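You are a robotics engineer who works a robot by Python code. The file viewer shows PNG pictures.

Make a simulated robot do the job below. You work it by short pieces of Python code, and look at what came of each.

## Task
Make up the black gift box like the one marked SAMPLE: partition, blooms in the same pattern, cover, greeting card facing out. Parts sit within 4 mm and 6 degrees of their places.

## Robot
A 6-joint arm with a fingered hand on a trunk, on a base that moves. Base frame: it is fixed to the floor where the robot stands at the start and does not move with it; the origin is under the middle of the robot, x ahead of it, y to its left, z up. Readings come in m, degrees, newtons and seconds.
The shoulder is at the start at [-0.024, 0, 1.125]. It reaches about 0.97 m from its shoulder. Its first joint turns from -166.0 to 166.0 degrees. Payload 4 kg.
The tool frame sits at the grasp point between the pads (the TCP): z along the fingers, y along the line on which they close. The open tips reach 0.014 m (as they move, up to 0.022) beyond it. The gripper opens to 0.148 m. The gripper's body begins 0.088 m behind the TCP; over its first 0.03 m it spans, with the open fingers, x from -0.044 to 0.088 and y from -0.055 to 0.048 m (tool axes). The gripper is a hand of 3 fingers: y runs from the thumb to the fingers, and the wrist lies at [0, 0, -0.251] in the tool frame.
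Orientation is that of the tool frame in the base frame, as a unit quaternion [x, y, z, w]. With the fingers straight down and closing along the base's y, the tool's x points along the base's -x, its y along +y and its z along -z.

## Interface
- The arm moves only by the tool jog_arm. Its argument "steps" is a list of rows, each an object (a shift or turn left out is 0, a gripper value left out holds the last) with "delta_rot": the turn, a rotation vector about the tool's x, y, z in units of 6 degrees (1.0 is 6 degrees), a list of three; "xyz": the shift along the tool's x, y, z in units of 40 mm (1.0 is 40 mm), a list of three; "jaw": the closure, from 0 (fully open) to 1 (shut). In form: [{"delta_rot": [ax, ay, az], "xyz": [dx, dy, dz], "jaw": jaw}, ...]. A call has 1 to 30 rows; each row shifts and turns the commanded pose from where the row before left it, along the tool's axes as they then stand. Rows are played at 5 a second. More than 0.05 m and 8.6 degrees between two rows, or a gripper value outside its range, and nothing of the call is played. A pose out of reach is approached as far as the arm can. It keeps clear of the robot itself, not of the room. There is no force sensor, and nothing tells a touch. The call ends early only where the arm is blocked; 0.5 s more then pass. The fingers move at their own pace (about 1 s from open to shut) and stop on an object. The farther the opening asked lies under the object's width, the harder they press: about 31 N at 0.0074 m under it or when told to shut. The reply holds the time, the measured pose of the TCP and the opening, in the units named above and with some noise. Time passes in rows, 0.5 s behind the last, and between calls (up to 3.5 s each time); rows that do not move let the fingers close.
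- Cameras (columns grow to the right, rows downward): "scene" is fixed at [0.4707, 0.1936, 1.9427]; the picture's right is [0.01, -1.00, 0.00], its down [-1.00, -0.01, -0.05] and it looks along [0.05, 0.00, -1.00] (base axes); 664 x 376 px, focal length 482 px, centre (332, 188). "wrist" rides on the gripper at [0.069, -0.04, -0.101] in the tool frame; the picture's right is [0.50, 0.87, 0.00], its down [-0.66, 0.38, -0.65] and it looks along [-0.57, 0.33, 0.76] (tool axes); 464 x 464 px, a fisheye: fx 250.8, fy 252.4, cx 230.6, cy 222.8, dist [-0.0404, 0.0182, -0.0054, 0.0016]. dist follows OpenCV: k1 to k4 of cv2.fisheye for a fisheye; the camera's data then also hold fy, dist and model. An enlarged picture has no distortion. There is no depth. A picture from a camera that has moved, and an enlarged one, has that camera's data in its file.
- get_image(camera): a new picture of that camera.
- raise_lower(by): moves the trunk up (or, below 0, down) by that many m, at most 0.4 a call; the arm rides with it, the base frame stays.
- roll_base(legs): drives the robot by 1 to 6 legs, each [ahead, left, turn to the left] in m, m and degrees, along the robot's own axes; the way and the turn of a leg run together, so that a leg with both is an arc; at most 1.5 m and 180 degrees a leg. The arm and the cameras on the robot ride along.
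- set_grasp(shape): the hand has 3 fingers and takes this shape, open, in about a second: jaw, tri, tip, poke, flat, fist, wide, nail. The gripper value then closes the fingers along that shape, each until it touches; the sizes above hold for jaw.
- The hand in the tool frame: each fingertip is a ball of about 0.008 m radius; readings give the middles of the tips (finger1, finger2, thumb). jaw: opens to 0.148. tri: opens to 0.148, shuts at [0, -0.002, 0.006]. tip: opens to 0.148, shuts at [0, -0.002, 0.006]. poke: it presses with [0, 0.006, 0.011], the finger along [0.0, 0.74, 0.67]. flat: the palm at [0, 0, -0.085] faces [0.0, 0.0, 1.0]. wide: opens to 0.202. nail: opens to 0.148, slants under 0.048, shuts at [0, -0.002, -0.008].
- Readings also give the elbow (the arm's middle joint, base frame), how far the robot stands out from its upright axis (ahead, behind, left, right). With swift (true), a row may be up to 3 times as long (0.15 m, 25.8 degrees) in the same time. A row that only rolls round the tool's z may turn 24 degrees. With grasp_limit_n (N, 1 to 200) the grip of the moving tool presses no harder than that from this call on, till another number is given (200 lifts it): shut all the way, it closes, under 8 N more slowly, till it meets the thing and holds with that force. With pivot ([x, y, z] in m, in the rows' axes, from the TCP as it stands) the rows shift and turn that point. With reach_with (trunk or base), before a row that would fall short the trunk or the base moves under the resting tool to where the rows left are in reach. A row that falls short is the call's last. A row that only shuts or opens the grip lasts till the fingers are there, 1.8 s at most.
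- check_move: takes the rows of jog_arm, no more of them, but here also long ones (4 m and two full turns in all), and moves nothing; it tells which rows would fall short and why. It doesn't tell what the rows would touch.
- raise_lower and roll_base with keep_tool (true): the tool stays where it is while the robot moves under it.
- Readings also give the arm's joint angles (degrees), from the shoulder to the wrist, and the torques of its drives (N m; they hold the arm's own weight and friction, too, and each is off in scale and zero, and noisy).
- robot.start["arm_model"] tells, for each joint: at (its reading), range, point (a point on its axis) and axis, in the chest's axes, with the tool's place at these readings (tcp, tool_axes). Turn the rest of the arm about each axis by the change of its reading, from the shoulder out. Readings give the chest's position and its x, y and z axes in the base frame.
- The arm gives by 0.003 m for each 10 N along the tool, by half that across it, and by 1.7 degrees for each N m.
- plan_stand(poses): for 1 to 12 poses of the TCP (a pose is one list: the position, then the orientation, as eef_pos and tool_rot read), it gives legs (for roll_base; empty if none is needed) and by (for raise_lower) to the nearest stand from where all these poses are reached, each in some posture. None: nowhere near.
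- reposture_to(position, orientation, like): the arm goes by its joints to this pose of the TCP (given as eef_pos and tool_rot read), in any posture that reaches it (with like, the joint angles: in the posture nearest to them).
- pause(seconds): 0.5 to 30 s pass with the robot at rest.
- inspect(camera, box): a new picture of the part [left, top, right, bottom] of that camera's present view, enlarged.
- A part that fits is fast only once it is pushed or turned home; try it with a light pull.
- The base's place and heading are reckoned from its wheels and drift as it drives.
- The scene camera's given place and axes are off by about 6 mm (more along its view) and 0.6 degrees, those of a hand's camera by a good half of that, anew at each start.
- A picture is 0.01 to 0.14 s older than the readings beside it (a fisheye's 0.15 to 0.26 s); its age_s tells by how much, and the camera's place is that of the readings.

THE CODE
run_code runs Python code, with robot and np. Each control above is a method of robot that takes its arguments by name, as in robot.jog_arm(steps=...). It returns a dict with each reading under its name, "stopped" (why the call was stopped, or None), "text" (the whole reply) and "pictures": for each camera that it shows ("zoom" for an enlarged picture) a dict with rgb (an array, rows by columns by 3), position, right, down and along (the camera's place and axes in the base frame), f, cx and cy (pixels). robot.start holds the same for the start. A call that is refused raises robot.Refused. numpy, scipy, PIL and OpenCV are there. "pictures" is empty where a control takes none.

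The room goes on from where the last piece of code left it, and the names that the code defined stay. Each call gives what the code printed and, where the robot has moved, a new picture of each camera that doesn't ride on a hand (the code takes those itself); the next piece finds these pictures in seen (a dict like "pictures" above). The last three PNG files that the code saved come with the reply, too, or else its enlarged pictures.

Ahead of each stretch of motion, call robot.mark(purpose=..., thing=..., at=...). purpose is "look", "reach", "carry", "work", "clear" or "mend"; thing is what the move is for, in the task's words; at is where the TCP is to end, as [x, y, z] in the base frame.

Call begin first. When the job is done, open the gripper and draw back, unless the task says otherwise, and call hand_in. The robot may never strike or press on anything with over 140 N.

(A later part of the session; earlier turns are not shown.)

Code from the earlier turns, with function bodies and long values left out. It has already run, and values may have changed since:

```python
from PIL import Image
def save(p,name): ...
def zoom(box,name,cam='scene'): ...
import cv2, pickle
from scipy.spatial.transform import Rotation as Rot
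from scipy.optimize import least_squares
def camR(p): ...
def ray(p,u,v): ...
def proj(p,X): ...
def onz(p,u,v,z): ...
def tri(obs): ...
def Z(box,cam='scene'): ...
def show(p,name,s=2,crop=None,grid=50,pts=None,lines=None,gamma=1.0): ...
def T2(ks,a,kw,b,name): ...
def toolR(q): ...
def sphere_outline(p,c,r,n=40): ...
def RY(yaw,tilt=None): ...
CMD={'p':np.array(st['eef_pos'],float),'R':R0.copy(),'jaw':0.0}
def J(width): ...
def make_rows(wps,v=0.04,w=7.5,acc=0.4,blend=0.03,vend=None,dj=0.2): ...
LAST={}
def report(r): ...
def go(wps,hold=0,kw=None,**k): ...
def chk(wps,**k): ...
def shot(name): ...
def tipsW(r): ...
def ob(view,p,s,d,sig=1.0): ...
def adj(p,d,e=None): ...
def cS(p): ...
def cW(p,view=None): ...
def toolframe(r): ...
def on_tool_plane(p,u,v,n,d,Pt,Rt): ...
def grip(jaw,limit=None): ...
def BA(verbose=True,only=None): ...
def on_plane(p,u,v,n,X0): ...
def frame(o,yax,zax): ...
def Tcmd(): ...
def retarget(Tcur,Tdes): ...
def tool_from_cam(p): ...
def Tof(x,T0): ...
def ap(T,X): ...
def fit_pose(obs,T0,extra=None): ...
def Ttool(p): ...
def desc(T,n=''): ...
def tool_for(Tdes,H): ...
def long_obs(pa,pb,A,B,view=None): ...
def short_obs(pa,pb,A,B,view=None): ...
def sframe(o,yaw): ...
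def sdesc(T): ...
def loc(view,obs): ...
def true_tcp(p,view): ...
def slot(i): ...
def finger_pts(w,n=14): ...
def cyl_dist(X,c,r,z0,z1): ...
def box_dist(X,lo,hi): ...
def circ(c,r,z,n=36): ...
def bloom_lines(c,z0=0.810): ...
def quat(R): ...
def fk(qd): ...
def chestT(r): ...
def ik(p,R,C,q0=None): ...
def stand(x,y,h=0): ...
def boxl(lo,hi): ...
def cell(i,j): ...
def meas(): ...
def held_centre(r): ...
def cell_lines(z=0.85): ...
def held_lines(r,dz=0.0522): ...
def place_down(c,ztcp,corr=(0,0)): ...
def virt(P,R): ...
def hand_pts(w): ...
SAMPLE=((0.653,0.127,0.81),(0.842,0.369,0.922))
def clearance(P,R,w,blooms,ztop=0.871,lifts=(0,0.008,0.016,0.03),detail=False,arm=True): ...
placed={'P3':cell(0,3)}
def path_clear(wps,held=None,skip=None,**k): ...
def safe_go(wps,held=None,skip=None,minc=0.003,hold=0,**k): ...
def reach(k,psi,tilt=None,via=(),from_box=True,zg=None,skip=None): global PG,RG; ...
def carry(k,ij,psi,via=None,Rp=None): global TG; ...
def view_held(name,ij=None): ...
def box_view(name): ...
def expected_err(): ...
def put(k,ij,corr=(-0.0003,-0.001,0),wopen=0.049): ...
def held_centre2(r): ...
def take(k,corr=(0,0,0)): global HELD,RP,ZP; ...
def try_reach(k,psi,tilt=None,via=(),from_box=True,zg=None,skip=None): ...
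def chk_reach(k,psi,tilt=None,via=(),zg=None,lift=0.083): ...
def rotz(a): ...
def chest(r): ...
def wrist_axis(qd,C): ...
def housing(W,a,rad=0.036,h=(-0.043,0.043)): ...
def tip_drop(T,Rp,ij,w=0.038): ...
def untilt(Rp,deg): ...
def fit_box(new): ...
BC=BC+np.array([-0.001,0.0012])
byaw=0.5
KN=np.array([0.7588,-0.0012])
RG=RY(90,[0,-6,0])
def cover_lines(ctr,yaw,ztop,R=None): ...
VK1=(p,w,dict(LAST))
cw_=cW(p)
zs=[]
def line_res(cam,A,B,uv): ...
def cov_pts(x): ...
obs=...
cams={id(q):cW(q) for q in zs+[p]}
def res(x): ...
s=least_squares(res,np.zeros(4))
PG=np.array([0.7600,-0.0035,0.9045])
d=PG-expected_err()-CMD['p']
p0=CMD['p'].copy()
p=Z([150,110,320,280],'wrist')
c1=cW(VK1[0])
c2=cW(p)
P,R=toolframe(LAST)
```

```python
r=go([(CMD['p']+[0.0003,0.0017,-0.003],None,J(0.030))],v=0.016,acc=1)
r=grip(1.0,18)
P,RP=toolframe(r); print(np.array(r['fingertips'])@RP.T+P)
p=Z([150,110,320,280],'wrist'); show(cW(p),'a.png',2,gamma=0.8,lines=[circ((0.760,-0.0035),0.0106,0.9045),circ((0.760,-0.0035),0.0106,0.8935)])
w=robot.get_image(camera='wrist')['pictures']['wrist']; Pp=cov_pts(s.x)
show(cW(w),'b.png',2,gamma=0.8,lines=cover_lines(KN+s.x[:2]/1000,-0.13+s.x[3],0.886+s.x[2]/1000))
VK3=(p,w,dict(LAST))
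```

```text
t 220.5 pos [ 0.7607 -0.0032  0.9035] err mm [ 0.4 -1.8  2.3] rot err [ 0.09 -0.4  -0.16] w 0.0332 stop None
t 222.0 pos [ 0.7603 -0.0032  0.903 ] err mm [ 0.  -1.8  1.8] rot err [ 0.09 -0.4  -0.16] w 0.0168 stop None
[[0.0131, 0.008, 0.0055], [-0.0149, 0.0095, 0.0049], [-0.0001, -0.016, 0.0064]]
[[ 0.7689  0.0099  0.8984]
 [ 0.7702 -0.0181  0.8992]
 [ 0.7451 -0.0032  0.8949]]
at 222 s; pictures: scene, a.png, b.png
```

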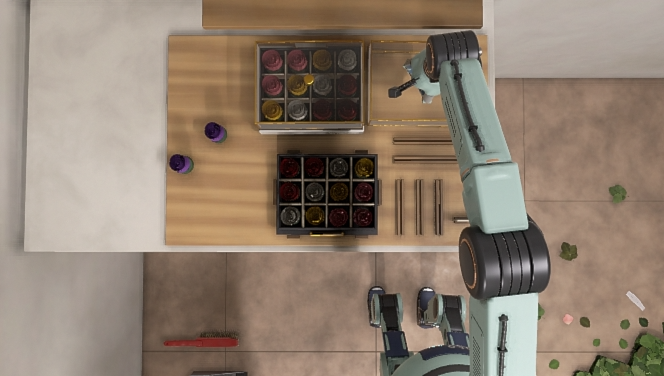

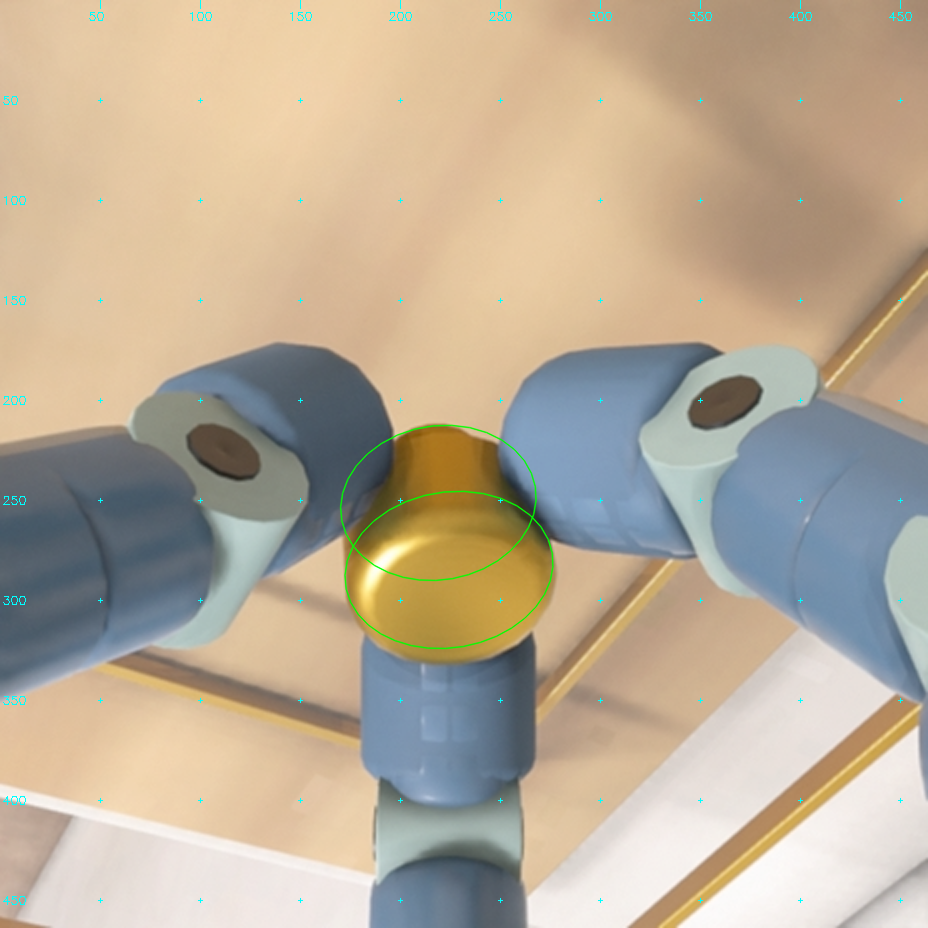

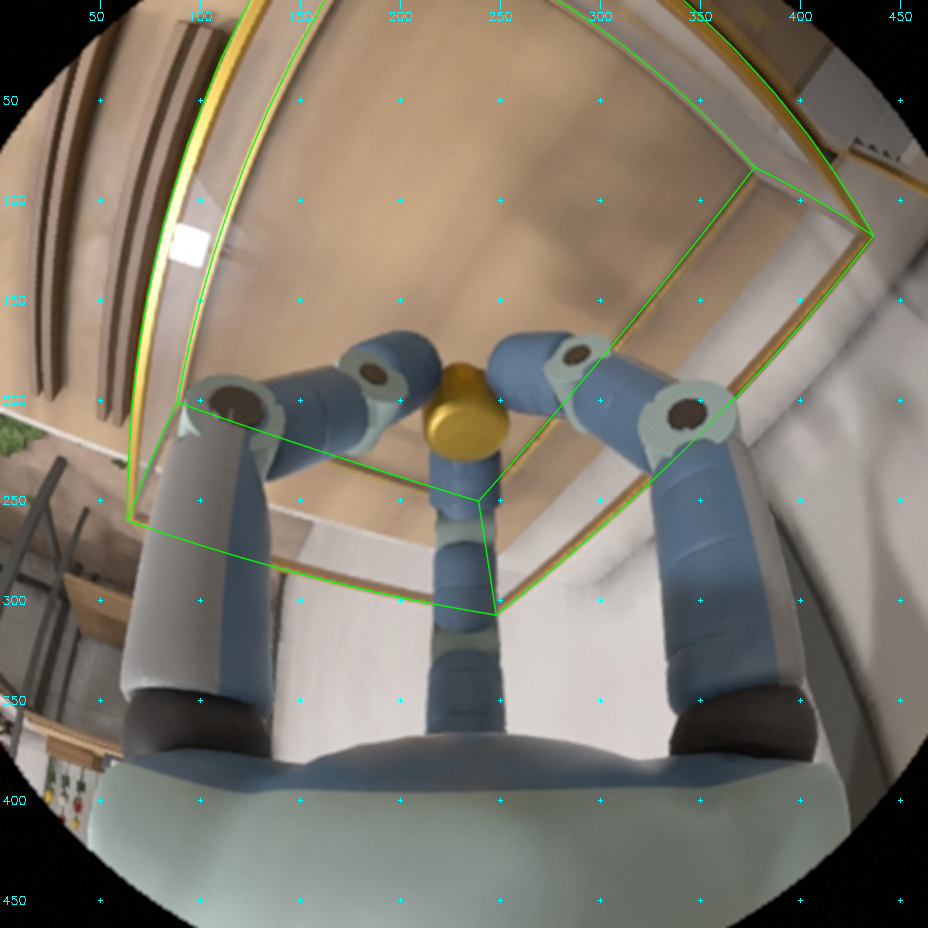

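```python
P,RP=toolframe(LAST)
COV_T=RP.T@(np.r_[KN+s.x[:2]/1000,0.886+s.x[2]/1000]-P); COV_R=RP.T@rotz(-0.13+s.x[3]); PLIFT=P.copy(); print(COV_T)
robot.mark(purpose='carry',thing='cover onto the box',at=[float(BC[0]),float(BC[1]),0.908])
p0=CMD['p'].copy()
wp=[(p0+[-0.003,-0.001,0.014],),(p0+[-0.028,-0.005,0.055],)]
r=safe_go(wp,v=0.02,w=8,blend=0.012,acc=0.34,hold=1)
def cov_now(r=None):
    P,R=toolframe(r or LAST); return P+R@COV_T,R@COV_R
o,Rc=cov_now(); print(o,np.degrees(Rot.from_matrix(Rc).as_rotvec()))
w=robot.get_image(camera='wrist')['pictures']['wrist']
show(cW(w),'a.png',2,gamma=0.8,lines=cover_lines(o,0,o[2],Rc))
q=Z([355,30,490,150]); show(cS(q),'b.png',2,gamma=0.8,lines=cover_lines(o,0,o[2],Rc))
```

```text
[-0.0012 -0.0017  0.0193]
clearance (0.0207, 'shelf', 0) rows 6
t 223.5 pos [ 0.7305 -0.0077  0.9573] err mm [-1.8 -1.3  1.1] rot err [ 0.   -0.32  0.  ] w 0.0171 stop None
[ 0.7309 -0.0089  0.9379] [-0.0899  0.0808  0.0768]
at 224 s; pictures: scene, a.png, b.png
```

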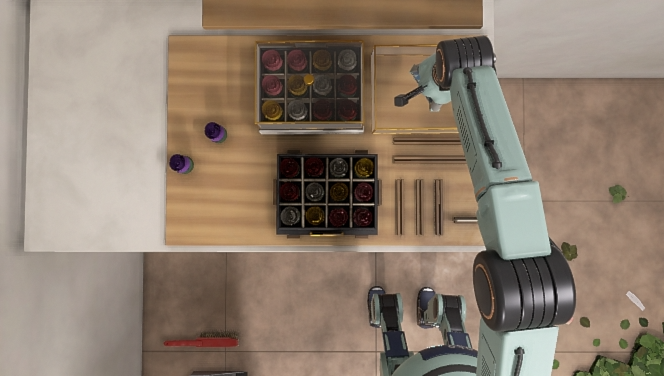

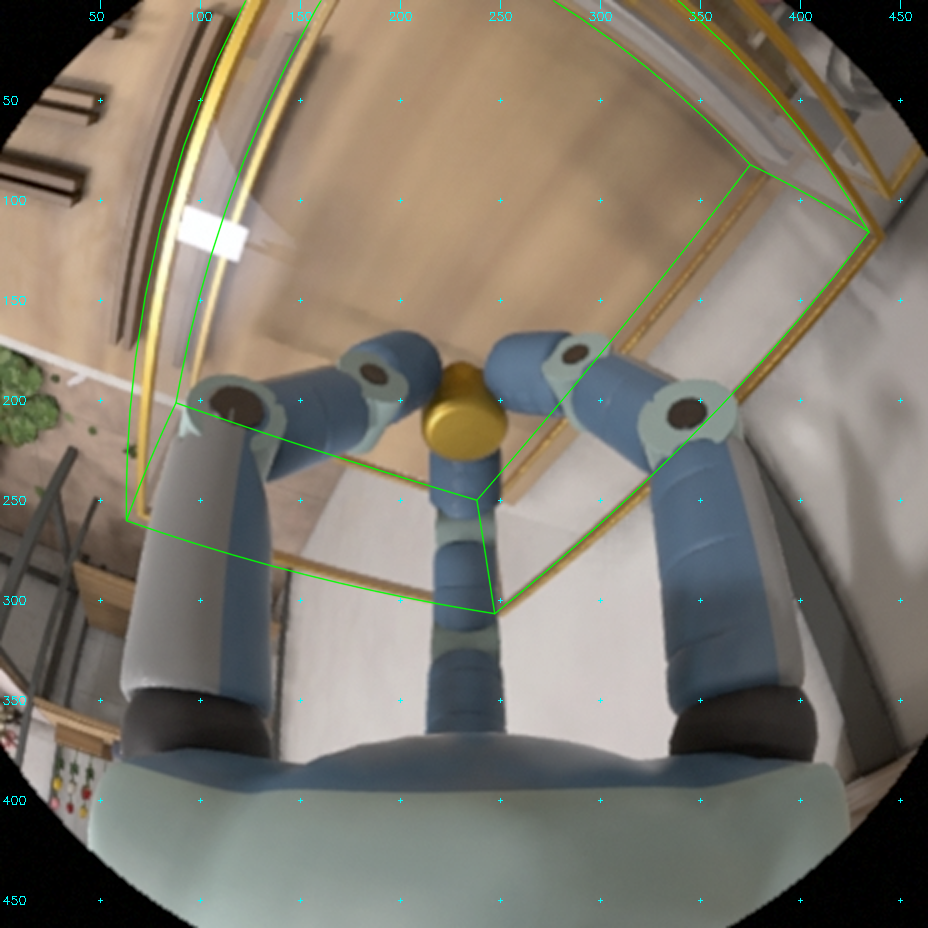

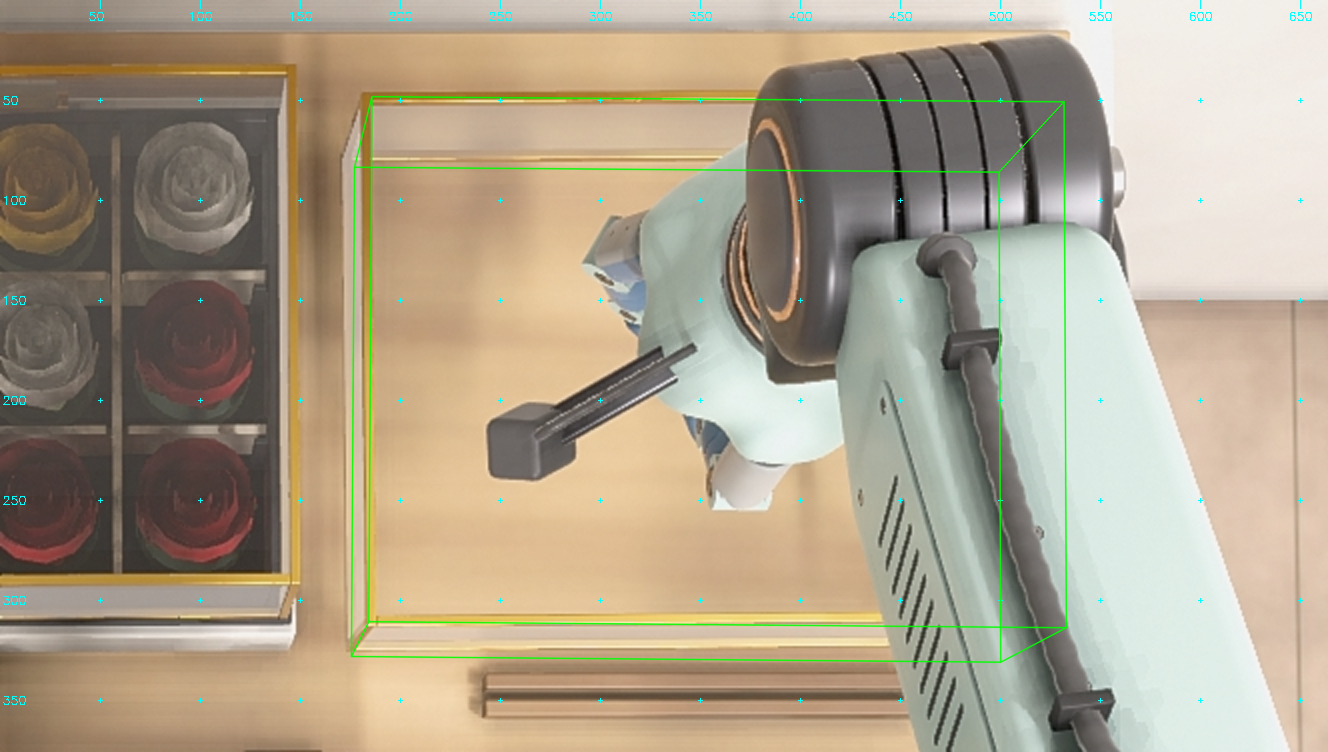

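```python
from scipy.ndimage import map_coordinates
def bars(H=0.073,a=0.0875,b=0.1148):
    K=np.array([[1,1],[1,-1],[-1,-1],[-1,1],[1,1]])*[a,b]; out=[]
    for z in (-0.0015,-H+0.0015):
        for i in range(4): out.append((np.r_[K[i],z],np.r_[K[i+1],z]))
    return out
def gold(im):
    f=im.astype(float); return cv2.GaussianBlur(np.clip((f[...,1]-f[...,2])/(f[...,0]+10),0,1),(0,0),0.7)
def fit_cover(w,o,Rc,H=0.073,name=None,fitH=False,rng=(12,6,4)):
    cam=cW(w); G=gold(w['rgb']); f=w['rgb'].astype(float); x=np.zeros(7)
    occl=cv2.dilate(((f[...,2]>f[...,0]-6)|(f.sum(2)<90)).astype(np.uint8),np.ones((5,5),np.uint8))
    def pose(x): return o+x[:3]/1000,Rot.from_rotvec(np.radians(x[3:6])).as_matrix()@Rc,H+(x[6]/1000 if fitH else 0)
    for W_ in rng:
        oo,RR,HH=pose(x); ob=[]
        for bi,(A,B) in enumerate(bars(HH)):
            for t in np.linspace(0.05,0.95,40):
                X=oo+RR@(A+(B-A)*t); X2=oo+RR@(A+(B-A)*(t+0.01)); u,u2=proj(cam,np.array([X,X2]))
                if not(4<u[0]<460 and 4<u[1]<460) or np.hypot(*(u-[230.6,222.8]))>255: continue
                tg=(u2-u)/np.linalg.norm(u2-u); n=np.array([-tg[1],tg[0]]); ss=np.arange(-W_-3,W_+3.01,0.25)
                pr=np.mean([map_coordinates(G,[(u[1]-.5+ss*n[1]+k*tg[1]),(u[0]-.5+ss*n[0]+k*tg[0])],order=1,mode='nearest') for k in(-1.5,0,1.5)],0)
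                i=12+np.argmax(pr[12:-12]); base=max(np.min(pr[max(0,i-24):i]),np.min(pr[i:i+24]))
                if pr[i]-base<0.035: continue
                h=(pr[i]+base)/2; lo=i; hi=i
                while lo>0 and pr[lo]>h: lo-=1
                while hi<len(pr)-1 and pr[hi]>h: hi+=1
                uv=u+n*(ss[lo]+ss[hi])/2
                if not(0<=uv[0]<464 and 0<=uv[1]<464) or (occl[int(uv[1]),int(uv[0])] and pr[i]<0.2) or np.hypot(*(uv-[232,205]))<35: continue
                ob.append((bi,uv))
        rays=[ray(cam,*uv) for _,uv in ob]
        def res(x):
            oo,RR,HH=pose(x); Bs=bars(HH); out=[]
            for (bi,uv),(c0,d) in zip(ob,rays):
                A,B=Bs[bi]; n=np.cross(oo+RR@A-c0,oo+RR@B-c0); out.append(250*(n@d)/np.linalg.norm(n)/np.linalg.norm(d))
            return np.r_[out,x[6]*0.01]
        sl=least_squares(res,x,loss='cauchy',f_scale=0.6); x=sl.x
    oo,RR,HH=pose(x); print('n',np.bincount([b for b,_ in ob],minlength=8),'mad',np.median(np.abs(sl.fun)).round(2),'x',np.round(x,2))
    if name:
        show(cam,name,2,gamma=0.8,lines=[[oo+RR@A,oo+RR@B] for A,B in bars(HH)]); im=np.array(Image.open(name))
        for _,uv in ob: cv2.circle(im,(int(uv[0]*2),int(uv[1]*2)),2,(255,0,255),-1)
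        Image.fromarray(im).save(name)
    return oo,RR,HH
o0=np.r_[KN+s.x[:2]/1000,0.886+s.x[2]/1000]
oA,RA,HA=fit_cover(VK3[1],o0,rotz(-0.08),name='a.png',fitH=True,rng=(5,4,3)); print(oA,np.degrees(Rot.from_matrix(RA).as_rotvec()),HA)
Rg=Rot.from_rotvec(np.radians([0,-2,0])).as_matrix()@Rc
oB,RB,HB=fit_cover(w,o,Rg,H=HA,name='b.png',rng=(9,6,4,3)); print(oB,np.degrees(Rot.from_matrix(RB).as_rotvec()))
```

```text
n [32 20 29 22 28 14 34  0] mad 0.26 x [-0.48  0.27  0.15 -0.37 -0.61 -0.24 -1.32]
[ 0.7603 -0.0041  0.8837] [-0.367  -0.6146 -0.3214] 0.07168374701517129
n [31 18 28 22 30 13 31  1] mad 0.21 x [ 1.01  0.67  1.09  1.1  -0.46  0.98  0.  ]
[ 0.7319 -0.0082  0.939 ] [ 1.0279 -2.3763  1.0396]
at 224 s; pictures: a.png, b.png
```

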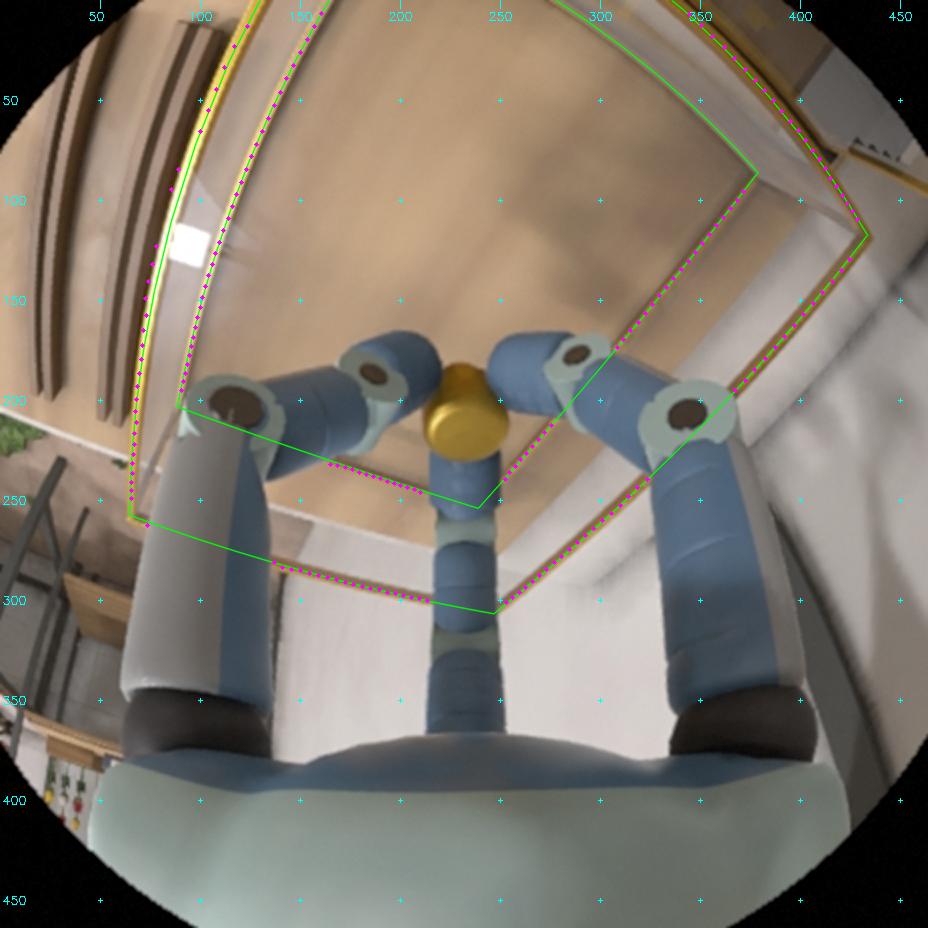

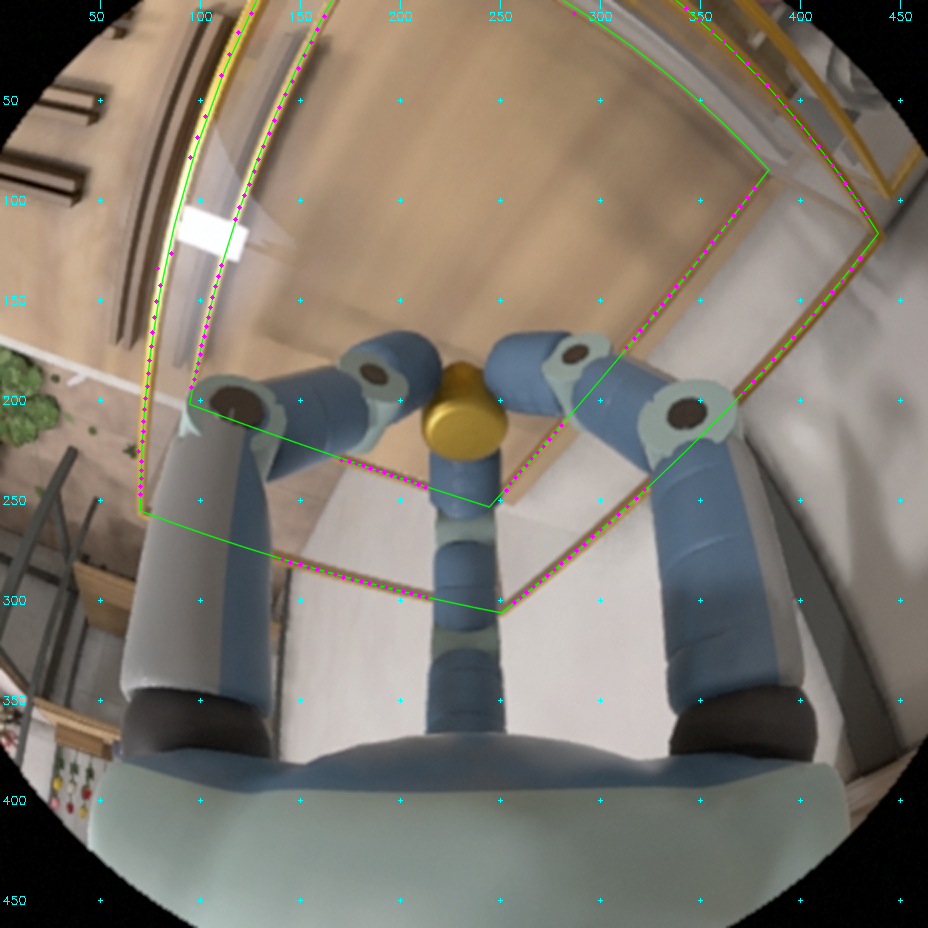

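```python
BIAS=rotz(-0.13)@RA.T
def set_cov(oB,RB):
    global COV_T,COV_R
    P,R=toolframe(LAST); COV_T=R.T@(oB-P); COV_R=R.T@(BIAS@RB)
set_cov(oB,RB); print(np.degrees(Rot.from_matrix(BIAS@RB).as_rotvec()))
Rm=toolR(LAST['tool_rot']); RL=rotz(byaw)@COV_R.T; RLc=RL@Rm.T@CMD['R']
print(np.degrees(Rot.from_matrix(RLc@RY(90).T).as_rotvec()))
HC=0.0725
def tcp_for(xy,zbot,R=RL): return np.r_[xy,zbot+HC]-R@COV_T
wp=[(tcp_for((0.70,-0.009),0.892),RLc),(tcp_for((0.53,-0.007),0.893),),(tcp_for(BC,0.893),),(tcp_for(BC,0.864),)]
rows,path=make_rows(wp,v=0.035,w=6,blend=0.03,acc=0.3)
worst=[]
for p_,R_,j in path:
    oo=p_+R_@COV_T; RR=R_@COV_R; X=np.concatenate([np.linspace(oo+RR@A,oo+RR@B,40) for A,B in bars(HC,0.089,0.1163)[4:]])
    worst.append((round(float(box_dist(X,*SAMPLE).min()),4),round(float(min(cyl_dist(X,c_,0.0212,0.81,0.876).min() for c_ in placed.values())),4)))
print(worst)
```

```text
[ 1.405  -1.7638  1.2178]
[-1.4486 -4.242  -0.643 ]
[(0.0151, 0.0496), (0.0174, 0.0358), (0.0187, 0.0207), (0.0183, 0.0182), (0.018, 0.0182), (0.0176, 0.0182), (0.021, 0.0182), (0.0361, 0.0182), (0.0396, 0.0182), (0.042, 0.0182), (0.0445, 0.0181), (0.0469, 0.0182), (0.0494, 0.0181), (0.0516, 0.0177), (0.052, 0.0115), (0.052, 0.0115)]
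at 224 s; pictures: none, as the robot has not moved
```

```python
r=safe_go(wp,v=0.035,w=6,blend=0.03,acc=0.3,hold=2)
o,Rc=cov_now(); w=robot.get_image(camera='wrist')['pictures']['wrist']
oB,RB,_=fit_cover(w,o,BIAS.T@Rc,H=HA,rng=(7,4,3)); print(oB,np.degrees(Rot.from_matrix(BIAS@RB).as_rotvec()))
set_cov(oB,RB); o,Rc=cov_now()
def box_lines(d=(0,0,0),dy=0):
    K=np.array([[1,1],[1,-1],[-1,-1],[-1,1],[1,1]])*[0.0846,0.1124]
    return [np.c_[K,np.zeros(5)]@rotz(byaw+dy).T+np.r_[BC,0.8534]+d]
show(cW(w),'a.png',2,gamma=0.7,lines=[[oB+RB@A,oB+RB@B] for A,B in bars(HA)]+box_lines())
q=Z([258,138,398,246]); show(cS(q),'b.png',2,gamma=0.7)
show(cS(q),'c.png',2,gamma=0.7,lines=[[o+Rc@A,o+Rc@B] for A,B in bars(HA)]+box_lines())
```

```text
clearance (0.0369, 'shelf', 0) rows 16
t 227.2 pos [0.5115 0.2101 0.9573] err mm [0.6 0.2 2.5] rot err [-0.01 -0.14 -0.09] w 0.0172 stop None
n [28 18 33 22 31 12 29 14] mad 0.23 x [ 0.7  -0.51 -0.88  0.13 -0.78 -0.59  0.  ]
[0.513  0.2086 0.9381] [ 0.1175 -0.593  -0.1903]
at 227 s; pictures: scene, a.png, b.png, c.png
```

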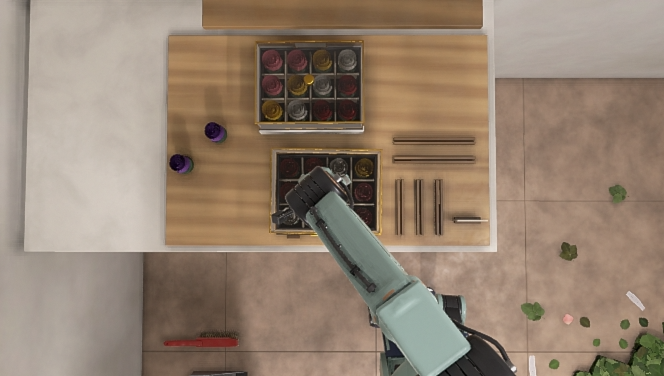

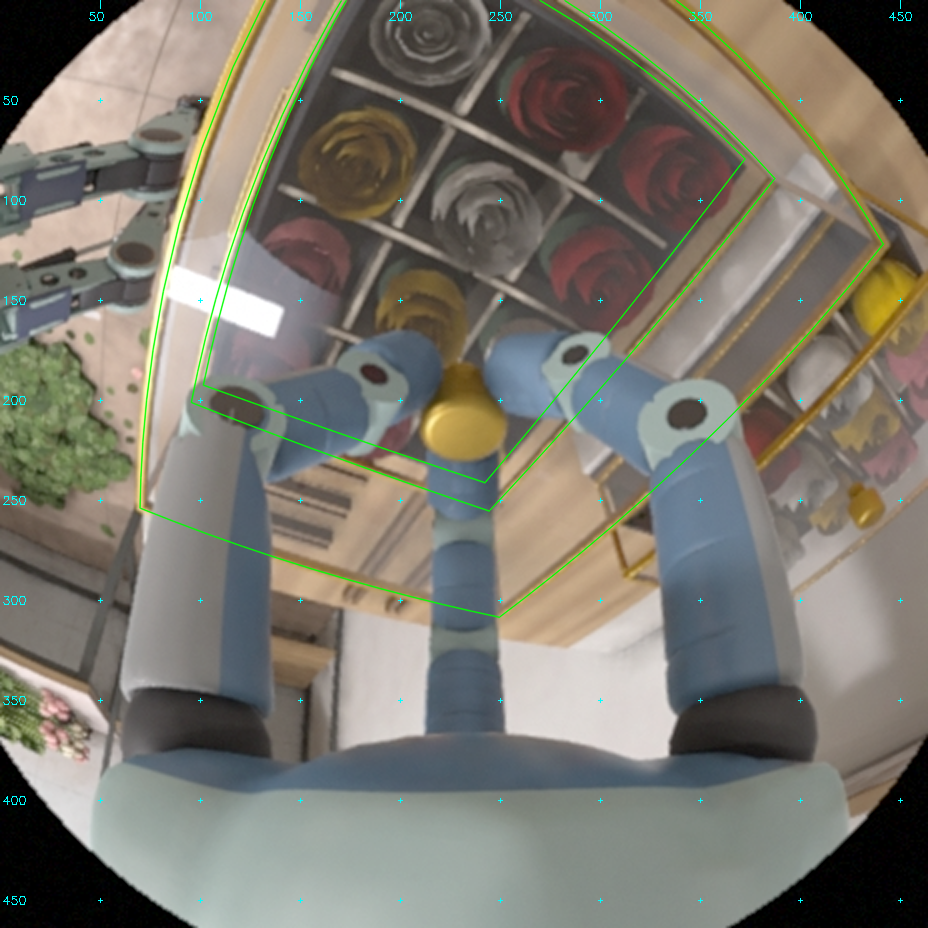

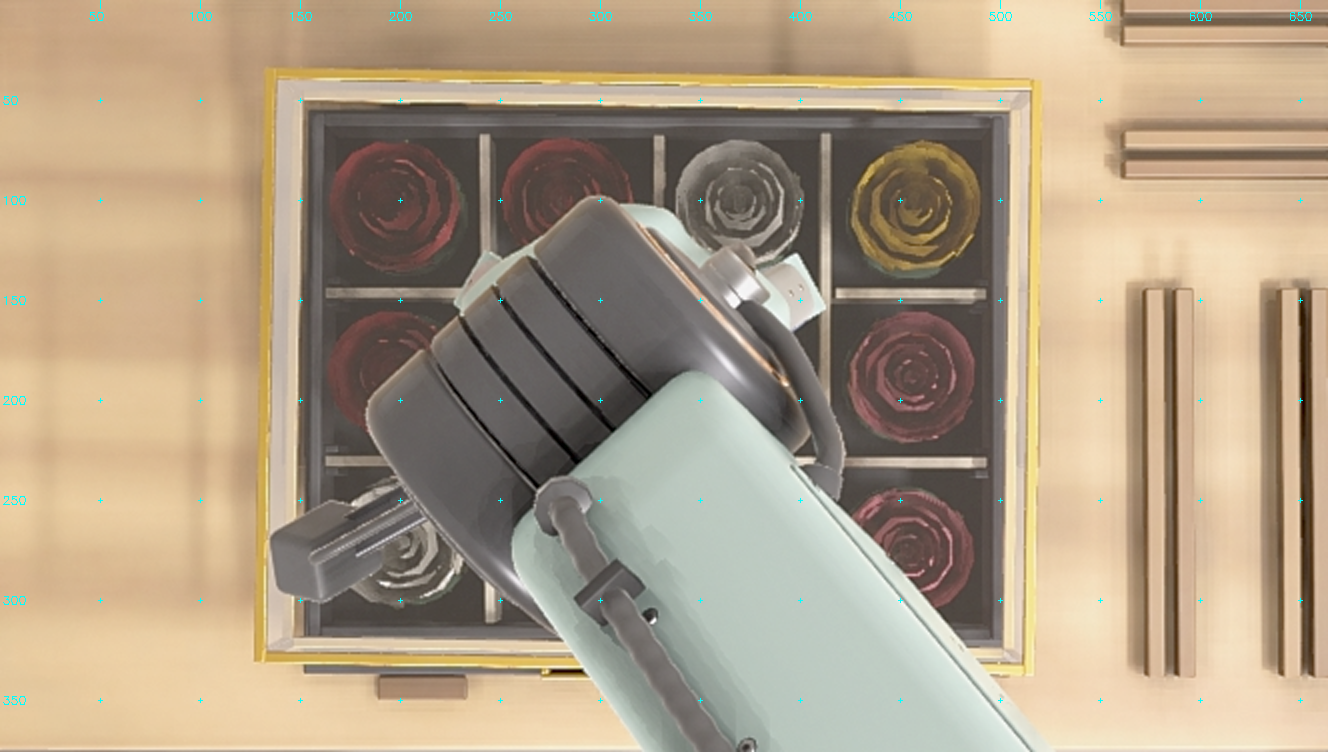

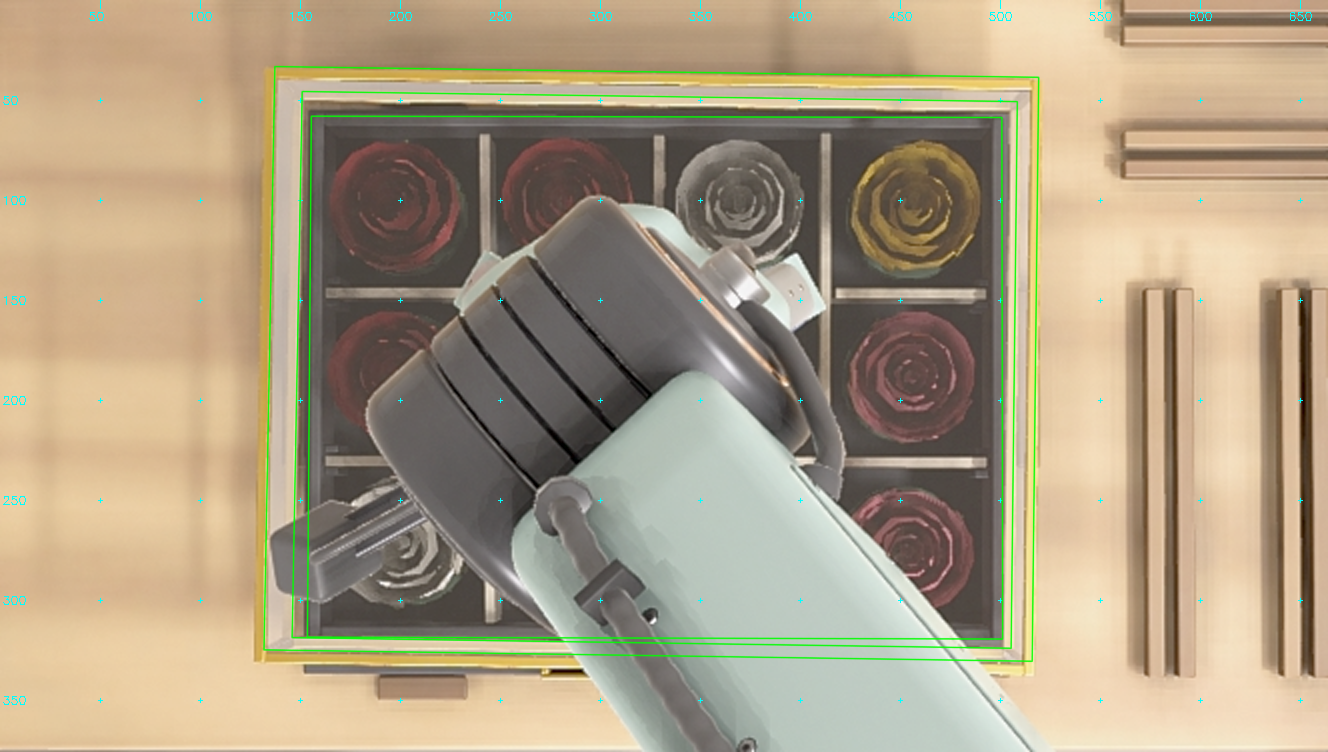

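```python
def corner_mosaic(name,lines=None):
    tiles=[]; qs=[]
    for (u,v) in ((280,158),(376,158),(279,229),(376,229)):
        q_=Z([u-56,v-31,u+55,v+32]); qs.append(q_)
    return qs
qL=Z([250,140,361,203]); qR=Z([300,140,411,203]); qNL=Z([250,183,361,246]); qNR=Z([300,183,411,246])
def tile(q_,crop,s=4,lines=None):
    show(cS(q_),'/tmp/t.png',s,crop=crop,gamma=0.6,grid=20,lines=lines); return np.array(Image.open('/tmp/t.png'))
def mosaic(name,lines=None):
    Image.fromarray(np.vstack([np.hstack([tile(qL,(110,40,230,160),lines=lines),tile(qR,(400,40,520,160),lines=lines)]),np.hstack([tile(qNL,(110,220,230,340),lines=lines),tile(qNR,(400,220,520,340),lines=lines)])])).save(name)
mosaic('a.png')
```

```text
at 227 s; pictures: t.png, a.png
```

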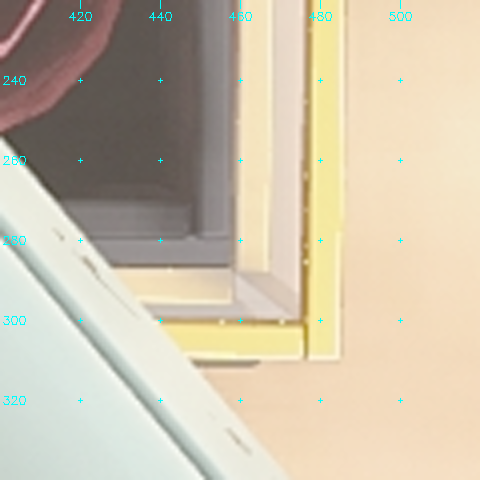

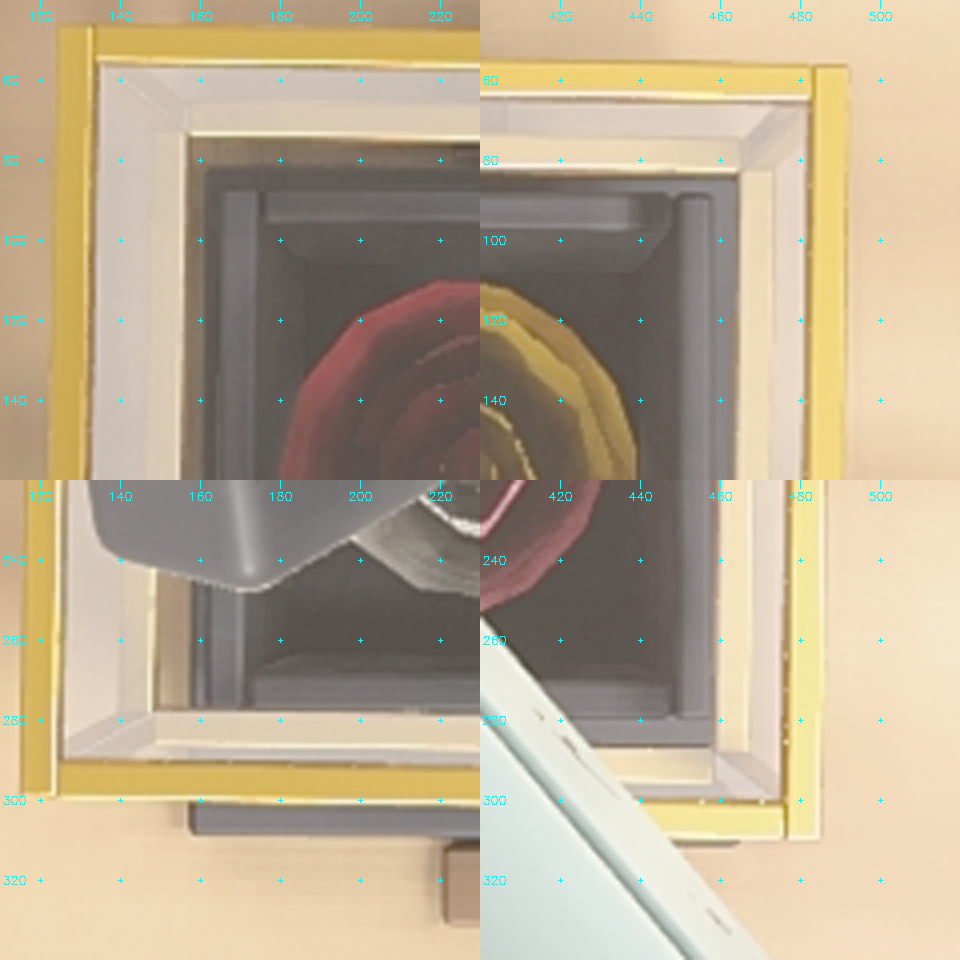

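```python
zb=0.867
cv_={'cFL':onz(cS(qL),157.5,74.25,zb),'cFR':onz(cS(qR),464.75,83.5,zb),'cNL':onz(cS(qNL),149.5,277.25,zb),'cNR':onz(cS(qNR),458,286.5,zb)}
bx_={'cFL':onz(cS(qL),166.25,87.75,0.8534),'cFR':onz(cS(qR),458,88.75,0.8534),'cNL':onz(cS(qNL),163.3,278.2,0.8534),'cNR':onz(cS(qNR),456,279,0.8534)}
fc=fit_box(cv_); fb=fit_box(bx_); print(fc); print(fb); print(BC,byaw)
for k in cv_: print(k,np.round((cv_[k]-bx_[k])[:2]*1000,1))
tp={'cFL':onz(cS(qL),124.5,46.3,0.9395),'cFR':onz(cS(qR),492.3,56.5,0.9395),'cNL':onz(cS(qNL),115.3,299.2,0.9395),'cNR':onz(cS(qNR),485,309.7,0.9395)}
print(fit_box(tp))
```

```text
(array([0.5124, 0.2098]), np.float64(-0.24054307795428054), np.float64(-0.24445899038955216), np.float64(0.17195652161530794), np.float64(0.22670488488974447))
(array([0.5117, 0.2087]), np.float64(0.5468152432378339), np.float64(0.35420613021153796), np.float64(0.16930618723847618), np.float64(0.22360758829400174))
[0.5118 0.209 ] 0.5
cFL [3.5 1.7]
cFR [ 0.5 -1.3]
cNL [0.9 3.5]
cNR [-2.2  0.4]
(array([0.5107, 0.2096]), np.float64(-0.25548921558211485), np.float64(-0.24986124921789243), np.float64(0.17782990987081168), np.float64(0.2326478365788446))
at 227 s; pictures: none, as the robot has not moved
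```

```python
def nudge(dxyz,drot,pivot_cov_z=-HC,hold=1,v=0.008):
    o,Rc=cov_now(); piv=o+Rc@[0,0,pivot_cov_z]+(CMD['p']-meas()); D=Rot.from_rotvec(np.radians(drot)).as_matrix()
    tgt=piv+D@(CMD['p']-piv)+np.array(dxyz); print('step',np.round((tgt-CMD['p'])*1000,1))
    return go([(tgt,D@CMD['R'])],v=v,w=2,acc=0.5,hold=hold)
m0=meas()
r=nudge((-0.0007,-0.0011,-0.008),(0,0.95,0.75)); print(meas()-m0)
def corners_look():
    global qL,qR,qNL,qNR
    qL=Z([250,140,361,203]); qR=Z([300,140,411,203]); qNL=Z([250,183,361,246]); qNR=Z([300,183,411,246]); mosaic('a.png')
def refit():
    o,Rc=cov_now(); w=robot.get_image(camera='wrist')['pictures']['wrist']
    oB,RB,_=fit_cover(w,o,BIAS.T@Rc,H=HA,rng=(7,4,3)); print(oB,np.degrees(Rot.from_matrix(BIAS@RB).as_rotvec())); set_cov(oB,RB); return w
def tile(q_,crop,s=4,lines=None):
    show(cS(q_),'/tmp/t.bmp',s,crop=crop,gamma=0.6,grid=20,lines=lines); return np.array(Image.open('/tmp/t.bmp'))
w=refit(); corners_look()
```

```text
step [ 0.8 -1.1 -8. ]
t 228.1 pos [0.5111 0.2077 0.9483] err mm [-0.6 -1.1  1.4] rot err [ 0.05 -0.02 -0.2 ] w 0.0172 stop None
[-0.0004 -0.0024 -0.009 ]
n [31 18 33 22 29 13 30 25] mad 0.33 x [ 0.01  0.24  1.25 -0.08 -0.34 -0.34  0.  ]
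[0.5123 0.2065 0.9303] [0.1018 0.128  0.1083]
at 228 s; pictures: scene, a.png
```

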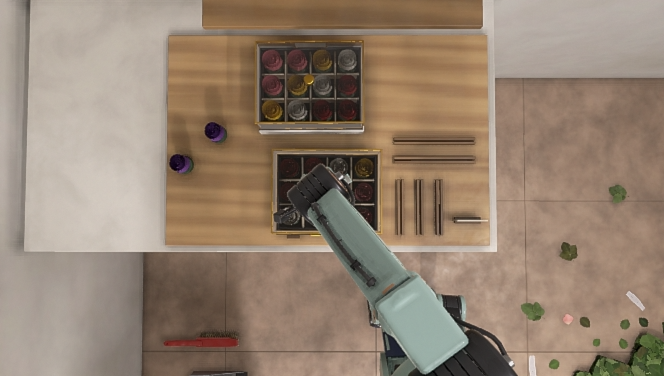

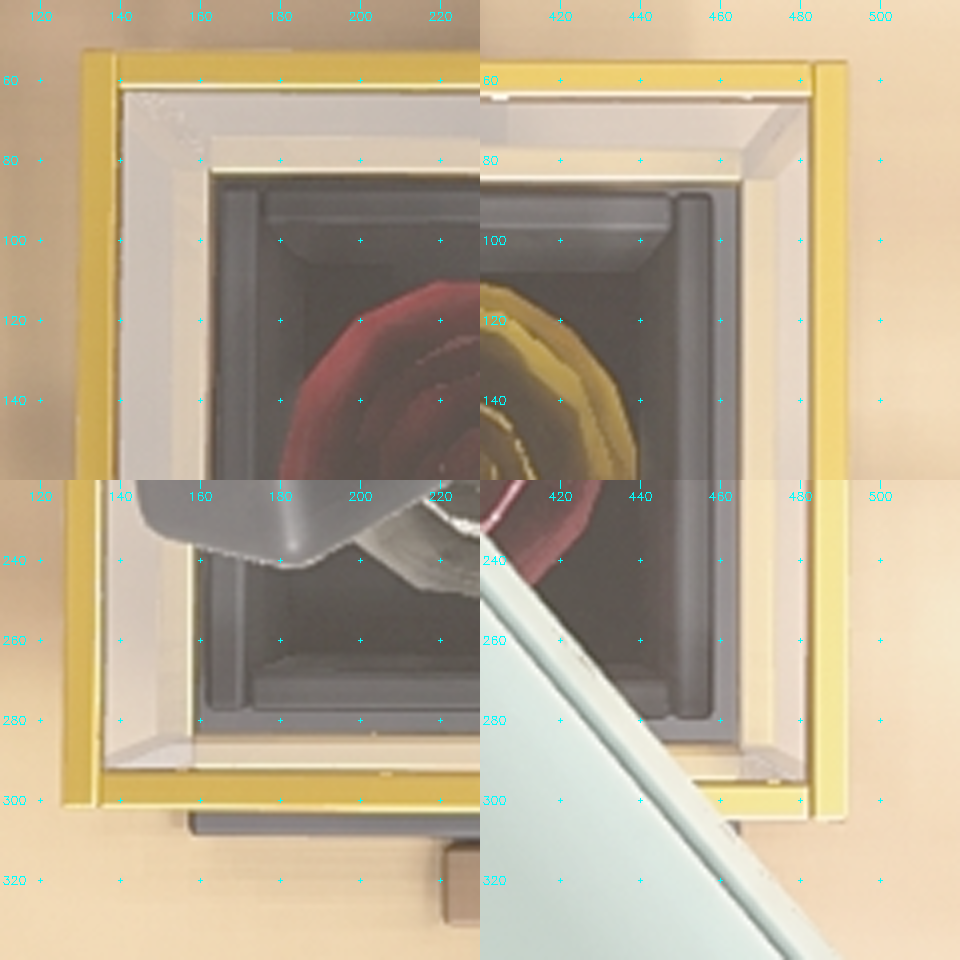

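```python
m0=meas(); p0=CMD['p'].copy(); R1_=rotz(0.2)@CMD['R']
r=go([(p0+[0.0011,0.0009,-0.0015],R1_),(p0+[0.0012,0.001,-0.010],)],v=0.004,acc=0.6,blend=0.001,hold=1); print(meas()-m0,r['joint torques'])
w=refit(); corners_look()
```

```text
t 229.6 pos [0.5142 0.2084 0.9382] err mm [ 1.3 -1.4  1.3] rot err [-0.03  0.06 -0.16] w 0.0166 stop None
[ 0.0031  0.0007 -0.0101] [-0.98, -20.95, 0.91, -6.97, -0.11, -0.09, -0.07]
n [31 18 33 22 15  0 30 19] mad 0.26 x [-0.61  0.66  0.11  0.11  0.98  0.4   0.  ]
[0.5147 0.2078 0.9203] [0.1261 1.1936 0.7495]
at 230 s; pictures: scene, a.png
```

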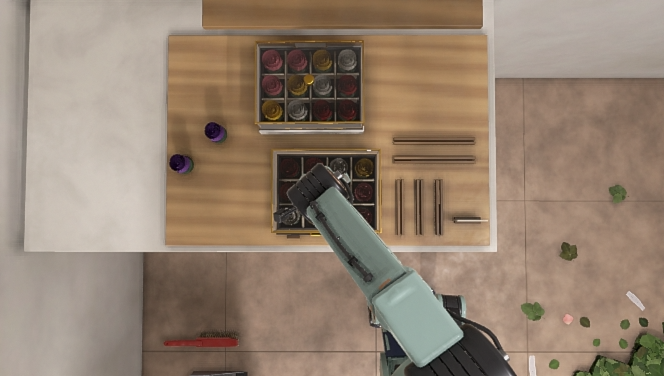

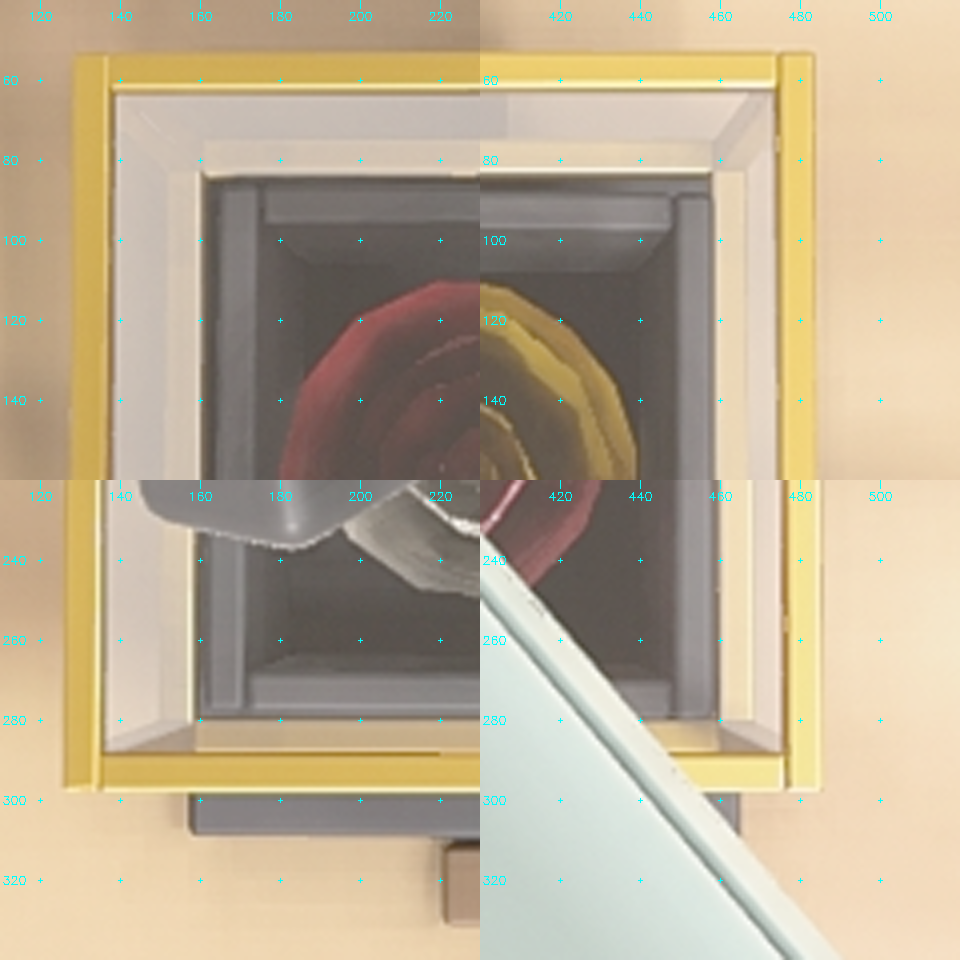

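```python
m0=meas(); p0=CMD['p'].copy(); print(LAST['joint torques'])
r=go([(p0+[-0.0012,-0.0002,-0.010],),(p0+[-0.0014,-0.0002,-0.0335],)],v=0.008,acc=0.4,blend=0.002,hold=1); print(meas()-m0,r['joint torques'])
w=refit(); corners_look()
```

```text
[-0.98, -20.95, 0.91, -6.97, -0.11, -0.09, -0.07]
t 231.5 pos [0.5105 0.2085 0.9073] err mm [-1.  -1.1  3.9] rot err [ 0.21 -0.18 -0.07] w 0.0172 stop None
[-0.0037  0.0001 -0.0309] [-0.89, -18.06, 0.97, -5.05, -0.12, -0.12, -0.07]
n [31 18 33 22  1  0  0  0] mad 0.23 x [ 3.16  0.08  1.55 -0.4   0.32 -0.21  0.  ]
[0.5143 0.2081 0.891 ] [-0.0331  1.2691  0.6395]
at 231 s; pictures: scene, a.png
```

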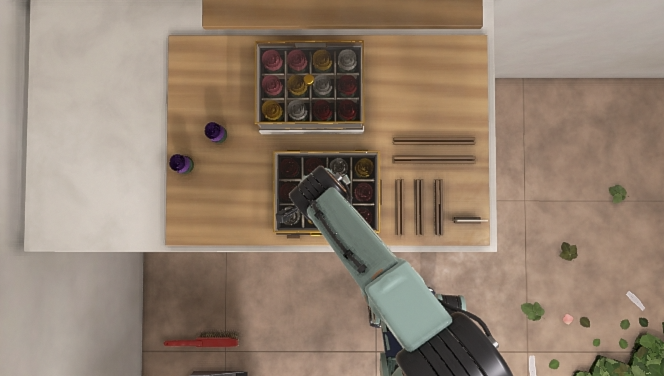

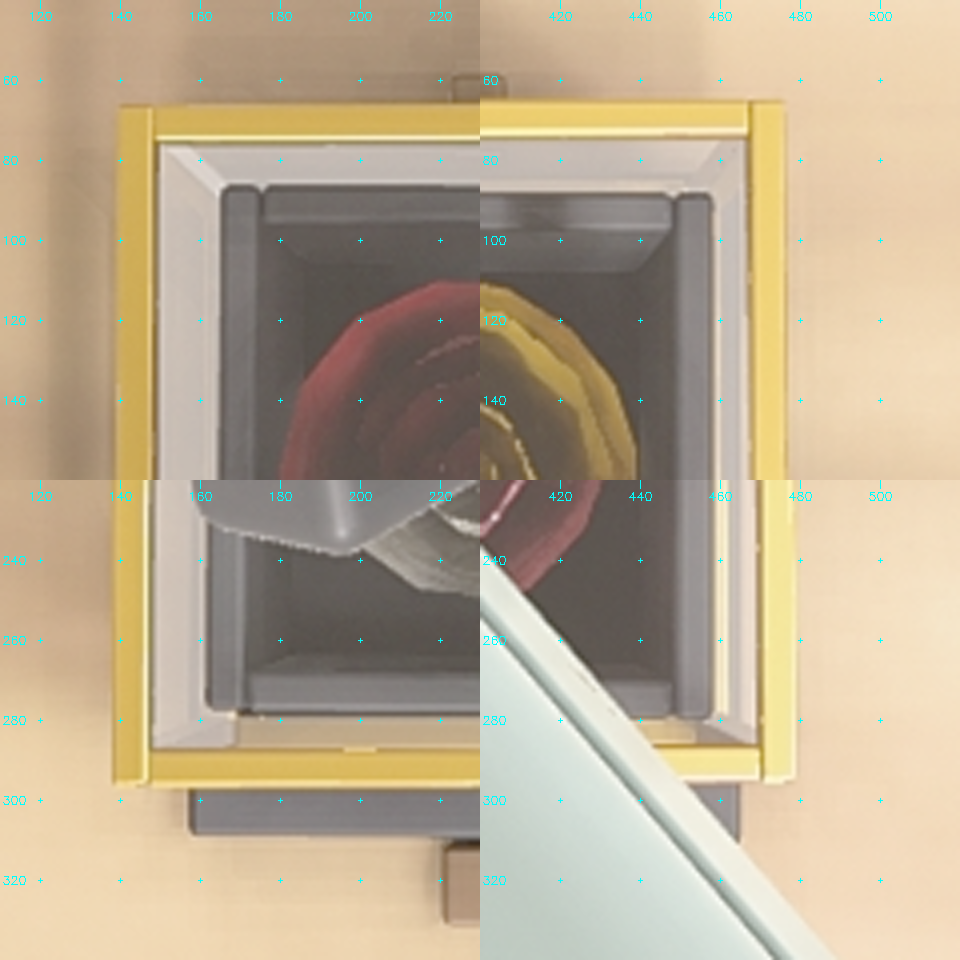

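```python
for z in (0.886,0.889,0.892):
    tp={'cFL':onz(cS(qL),140,66.3,z),'cFR':onz(cS(qR),476,65.3,z),'cNL':onz(cS(qNL),138.3,296,z),'cNR':onz(cS(qNR),478.5,295.3,z)}
    print(z,fit_box(tp),np.linalg.norm(tp['cFL']-tp['cFR']),np.linalg.norm(tp['cNL']-tp['cNR']))
o,Rc=cov_now()
show(cW(w),'a.png',2,gamma=0.7)
q=Z([90,10,210,130],'wrist'); show(cW(q),'b.png',2,gamma=0.7)
```

```text
0.886 (array([0.5116, 0.2091]), np.float64(0.7106064208005674), np.float64(0.7203202088395324), np.float64(0.1787597080056594), np.float64(0.23376401974743785)) 0.23384811005549042 0.23367994025667574
0.889 (array([0.5115, 0.2091]), np.float64(0.7106064208005727), np.float64(0.7203202088395264), np.float64(0.17825172285097576), np.float64(0.23309972770391368)) 0.23318357905080087 0.23301588714357718
0.892 (array([0.5114, 0.209 ]), np.float64(0.7106064208005646), np.float64(0.7203202088395297), np.float64(0.17774373769629206), np.float64(0.23243543566038943)) 0.23251904804611123 0.2323518340304786
at 231 s; pictures: a.png, b.png
```

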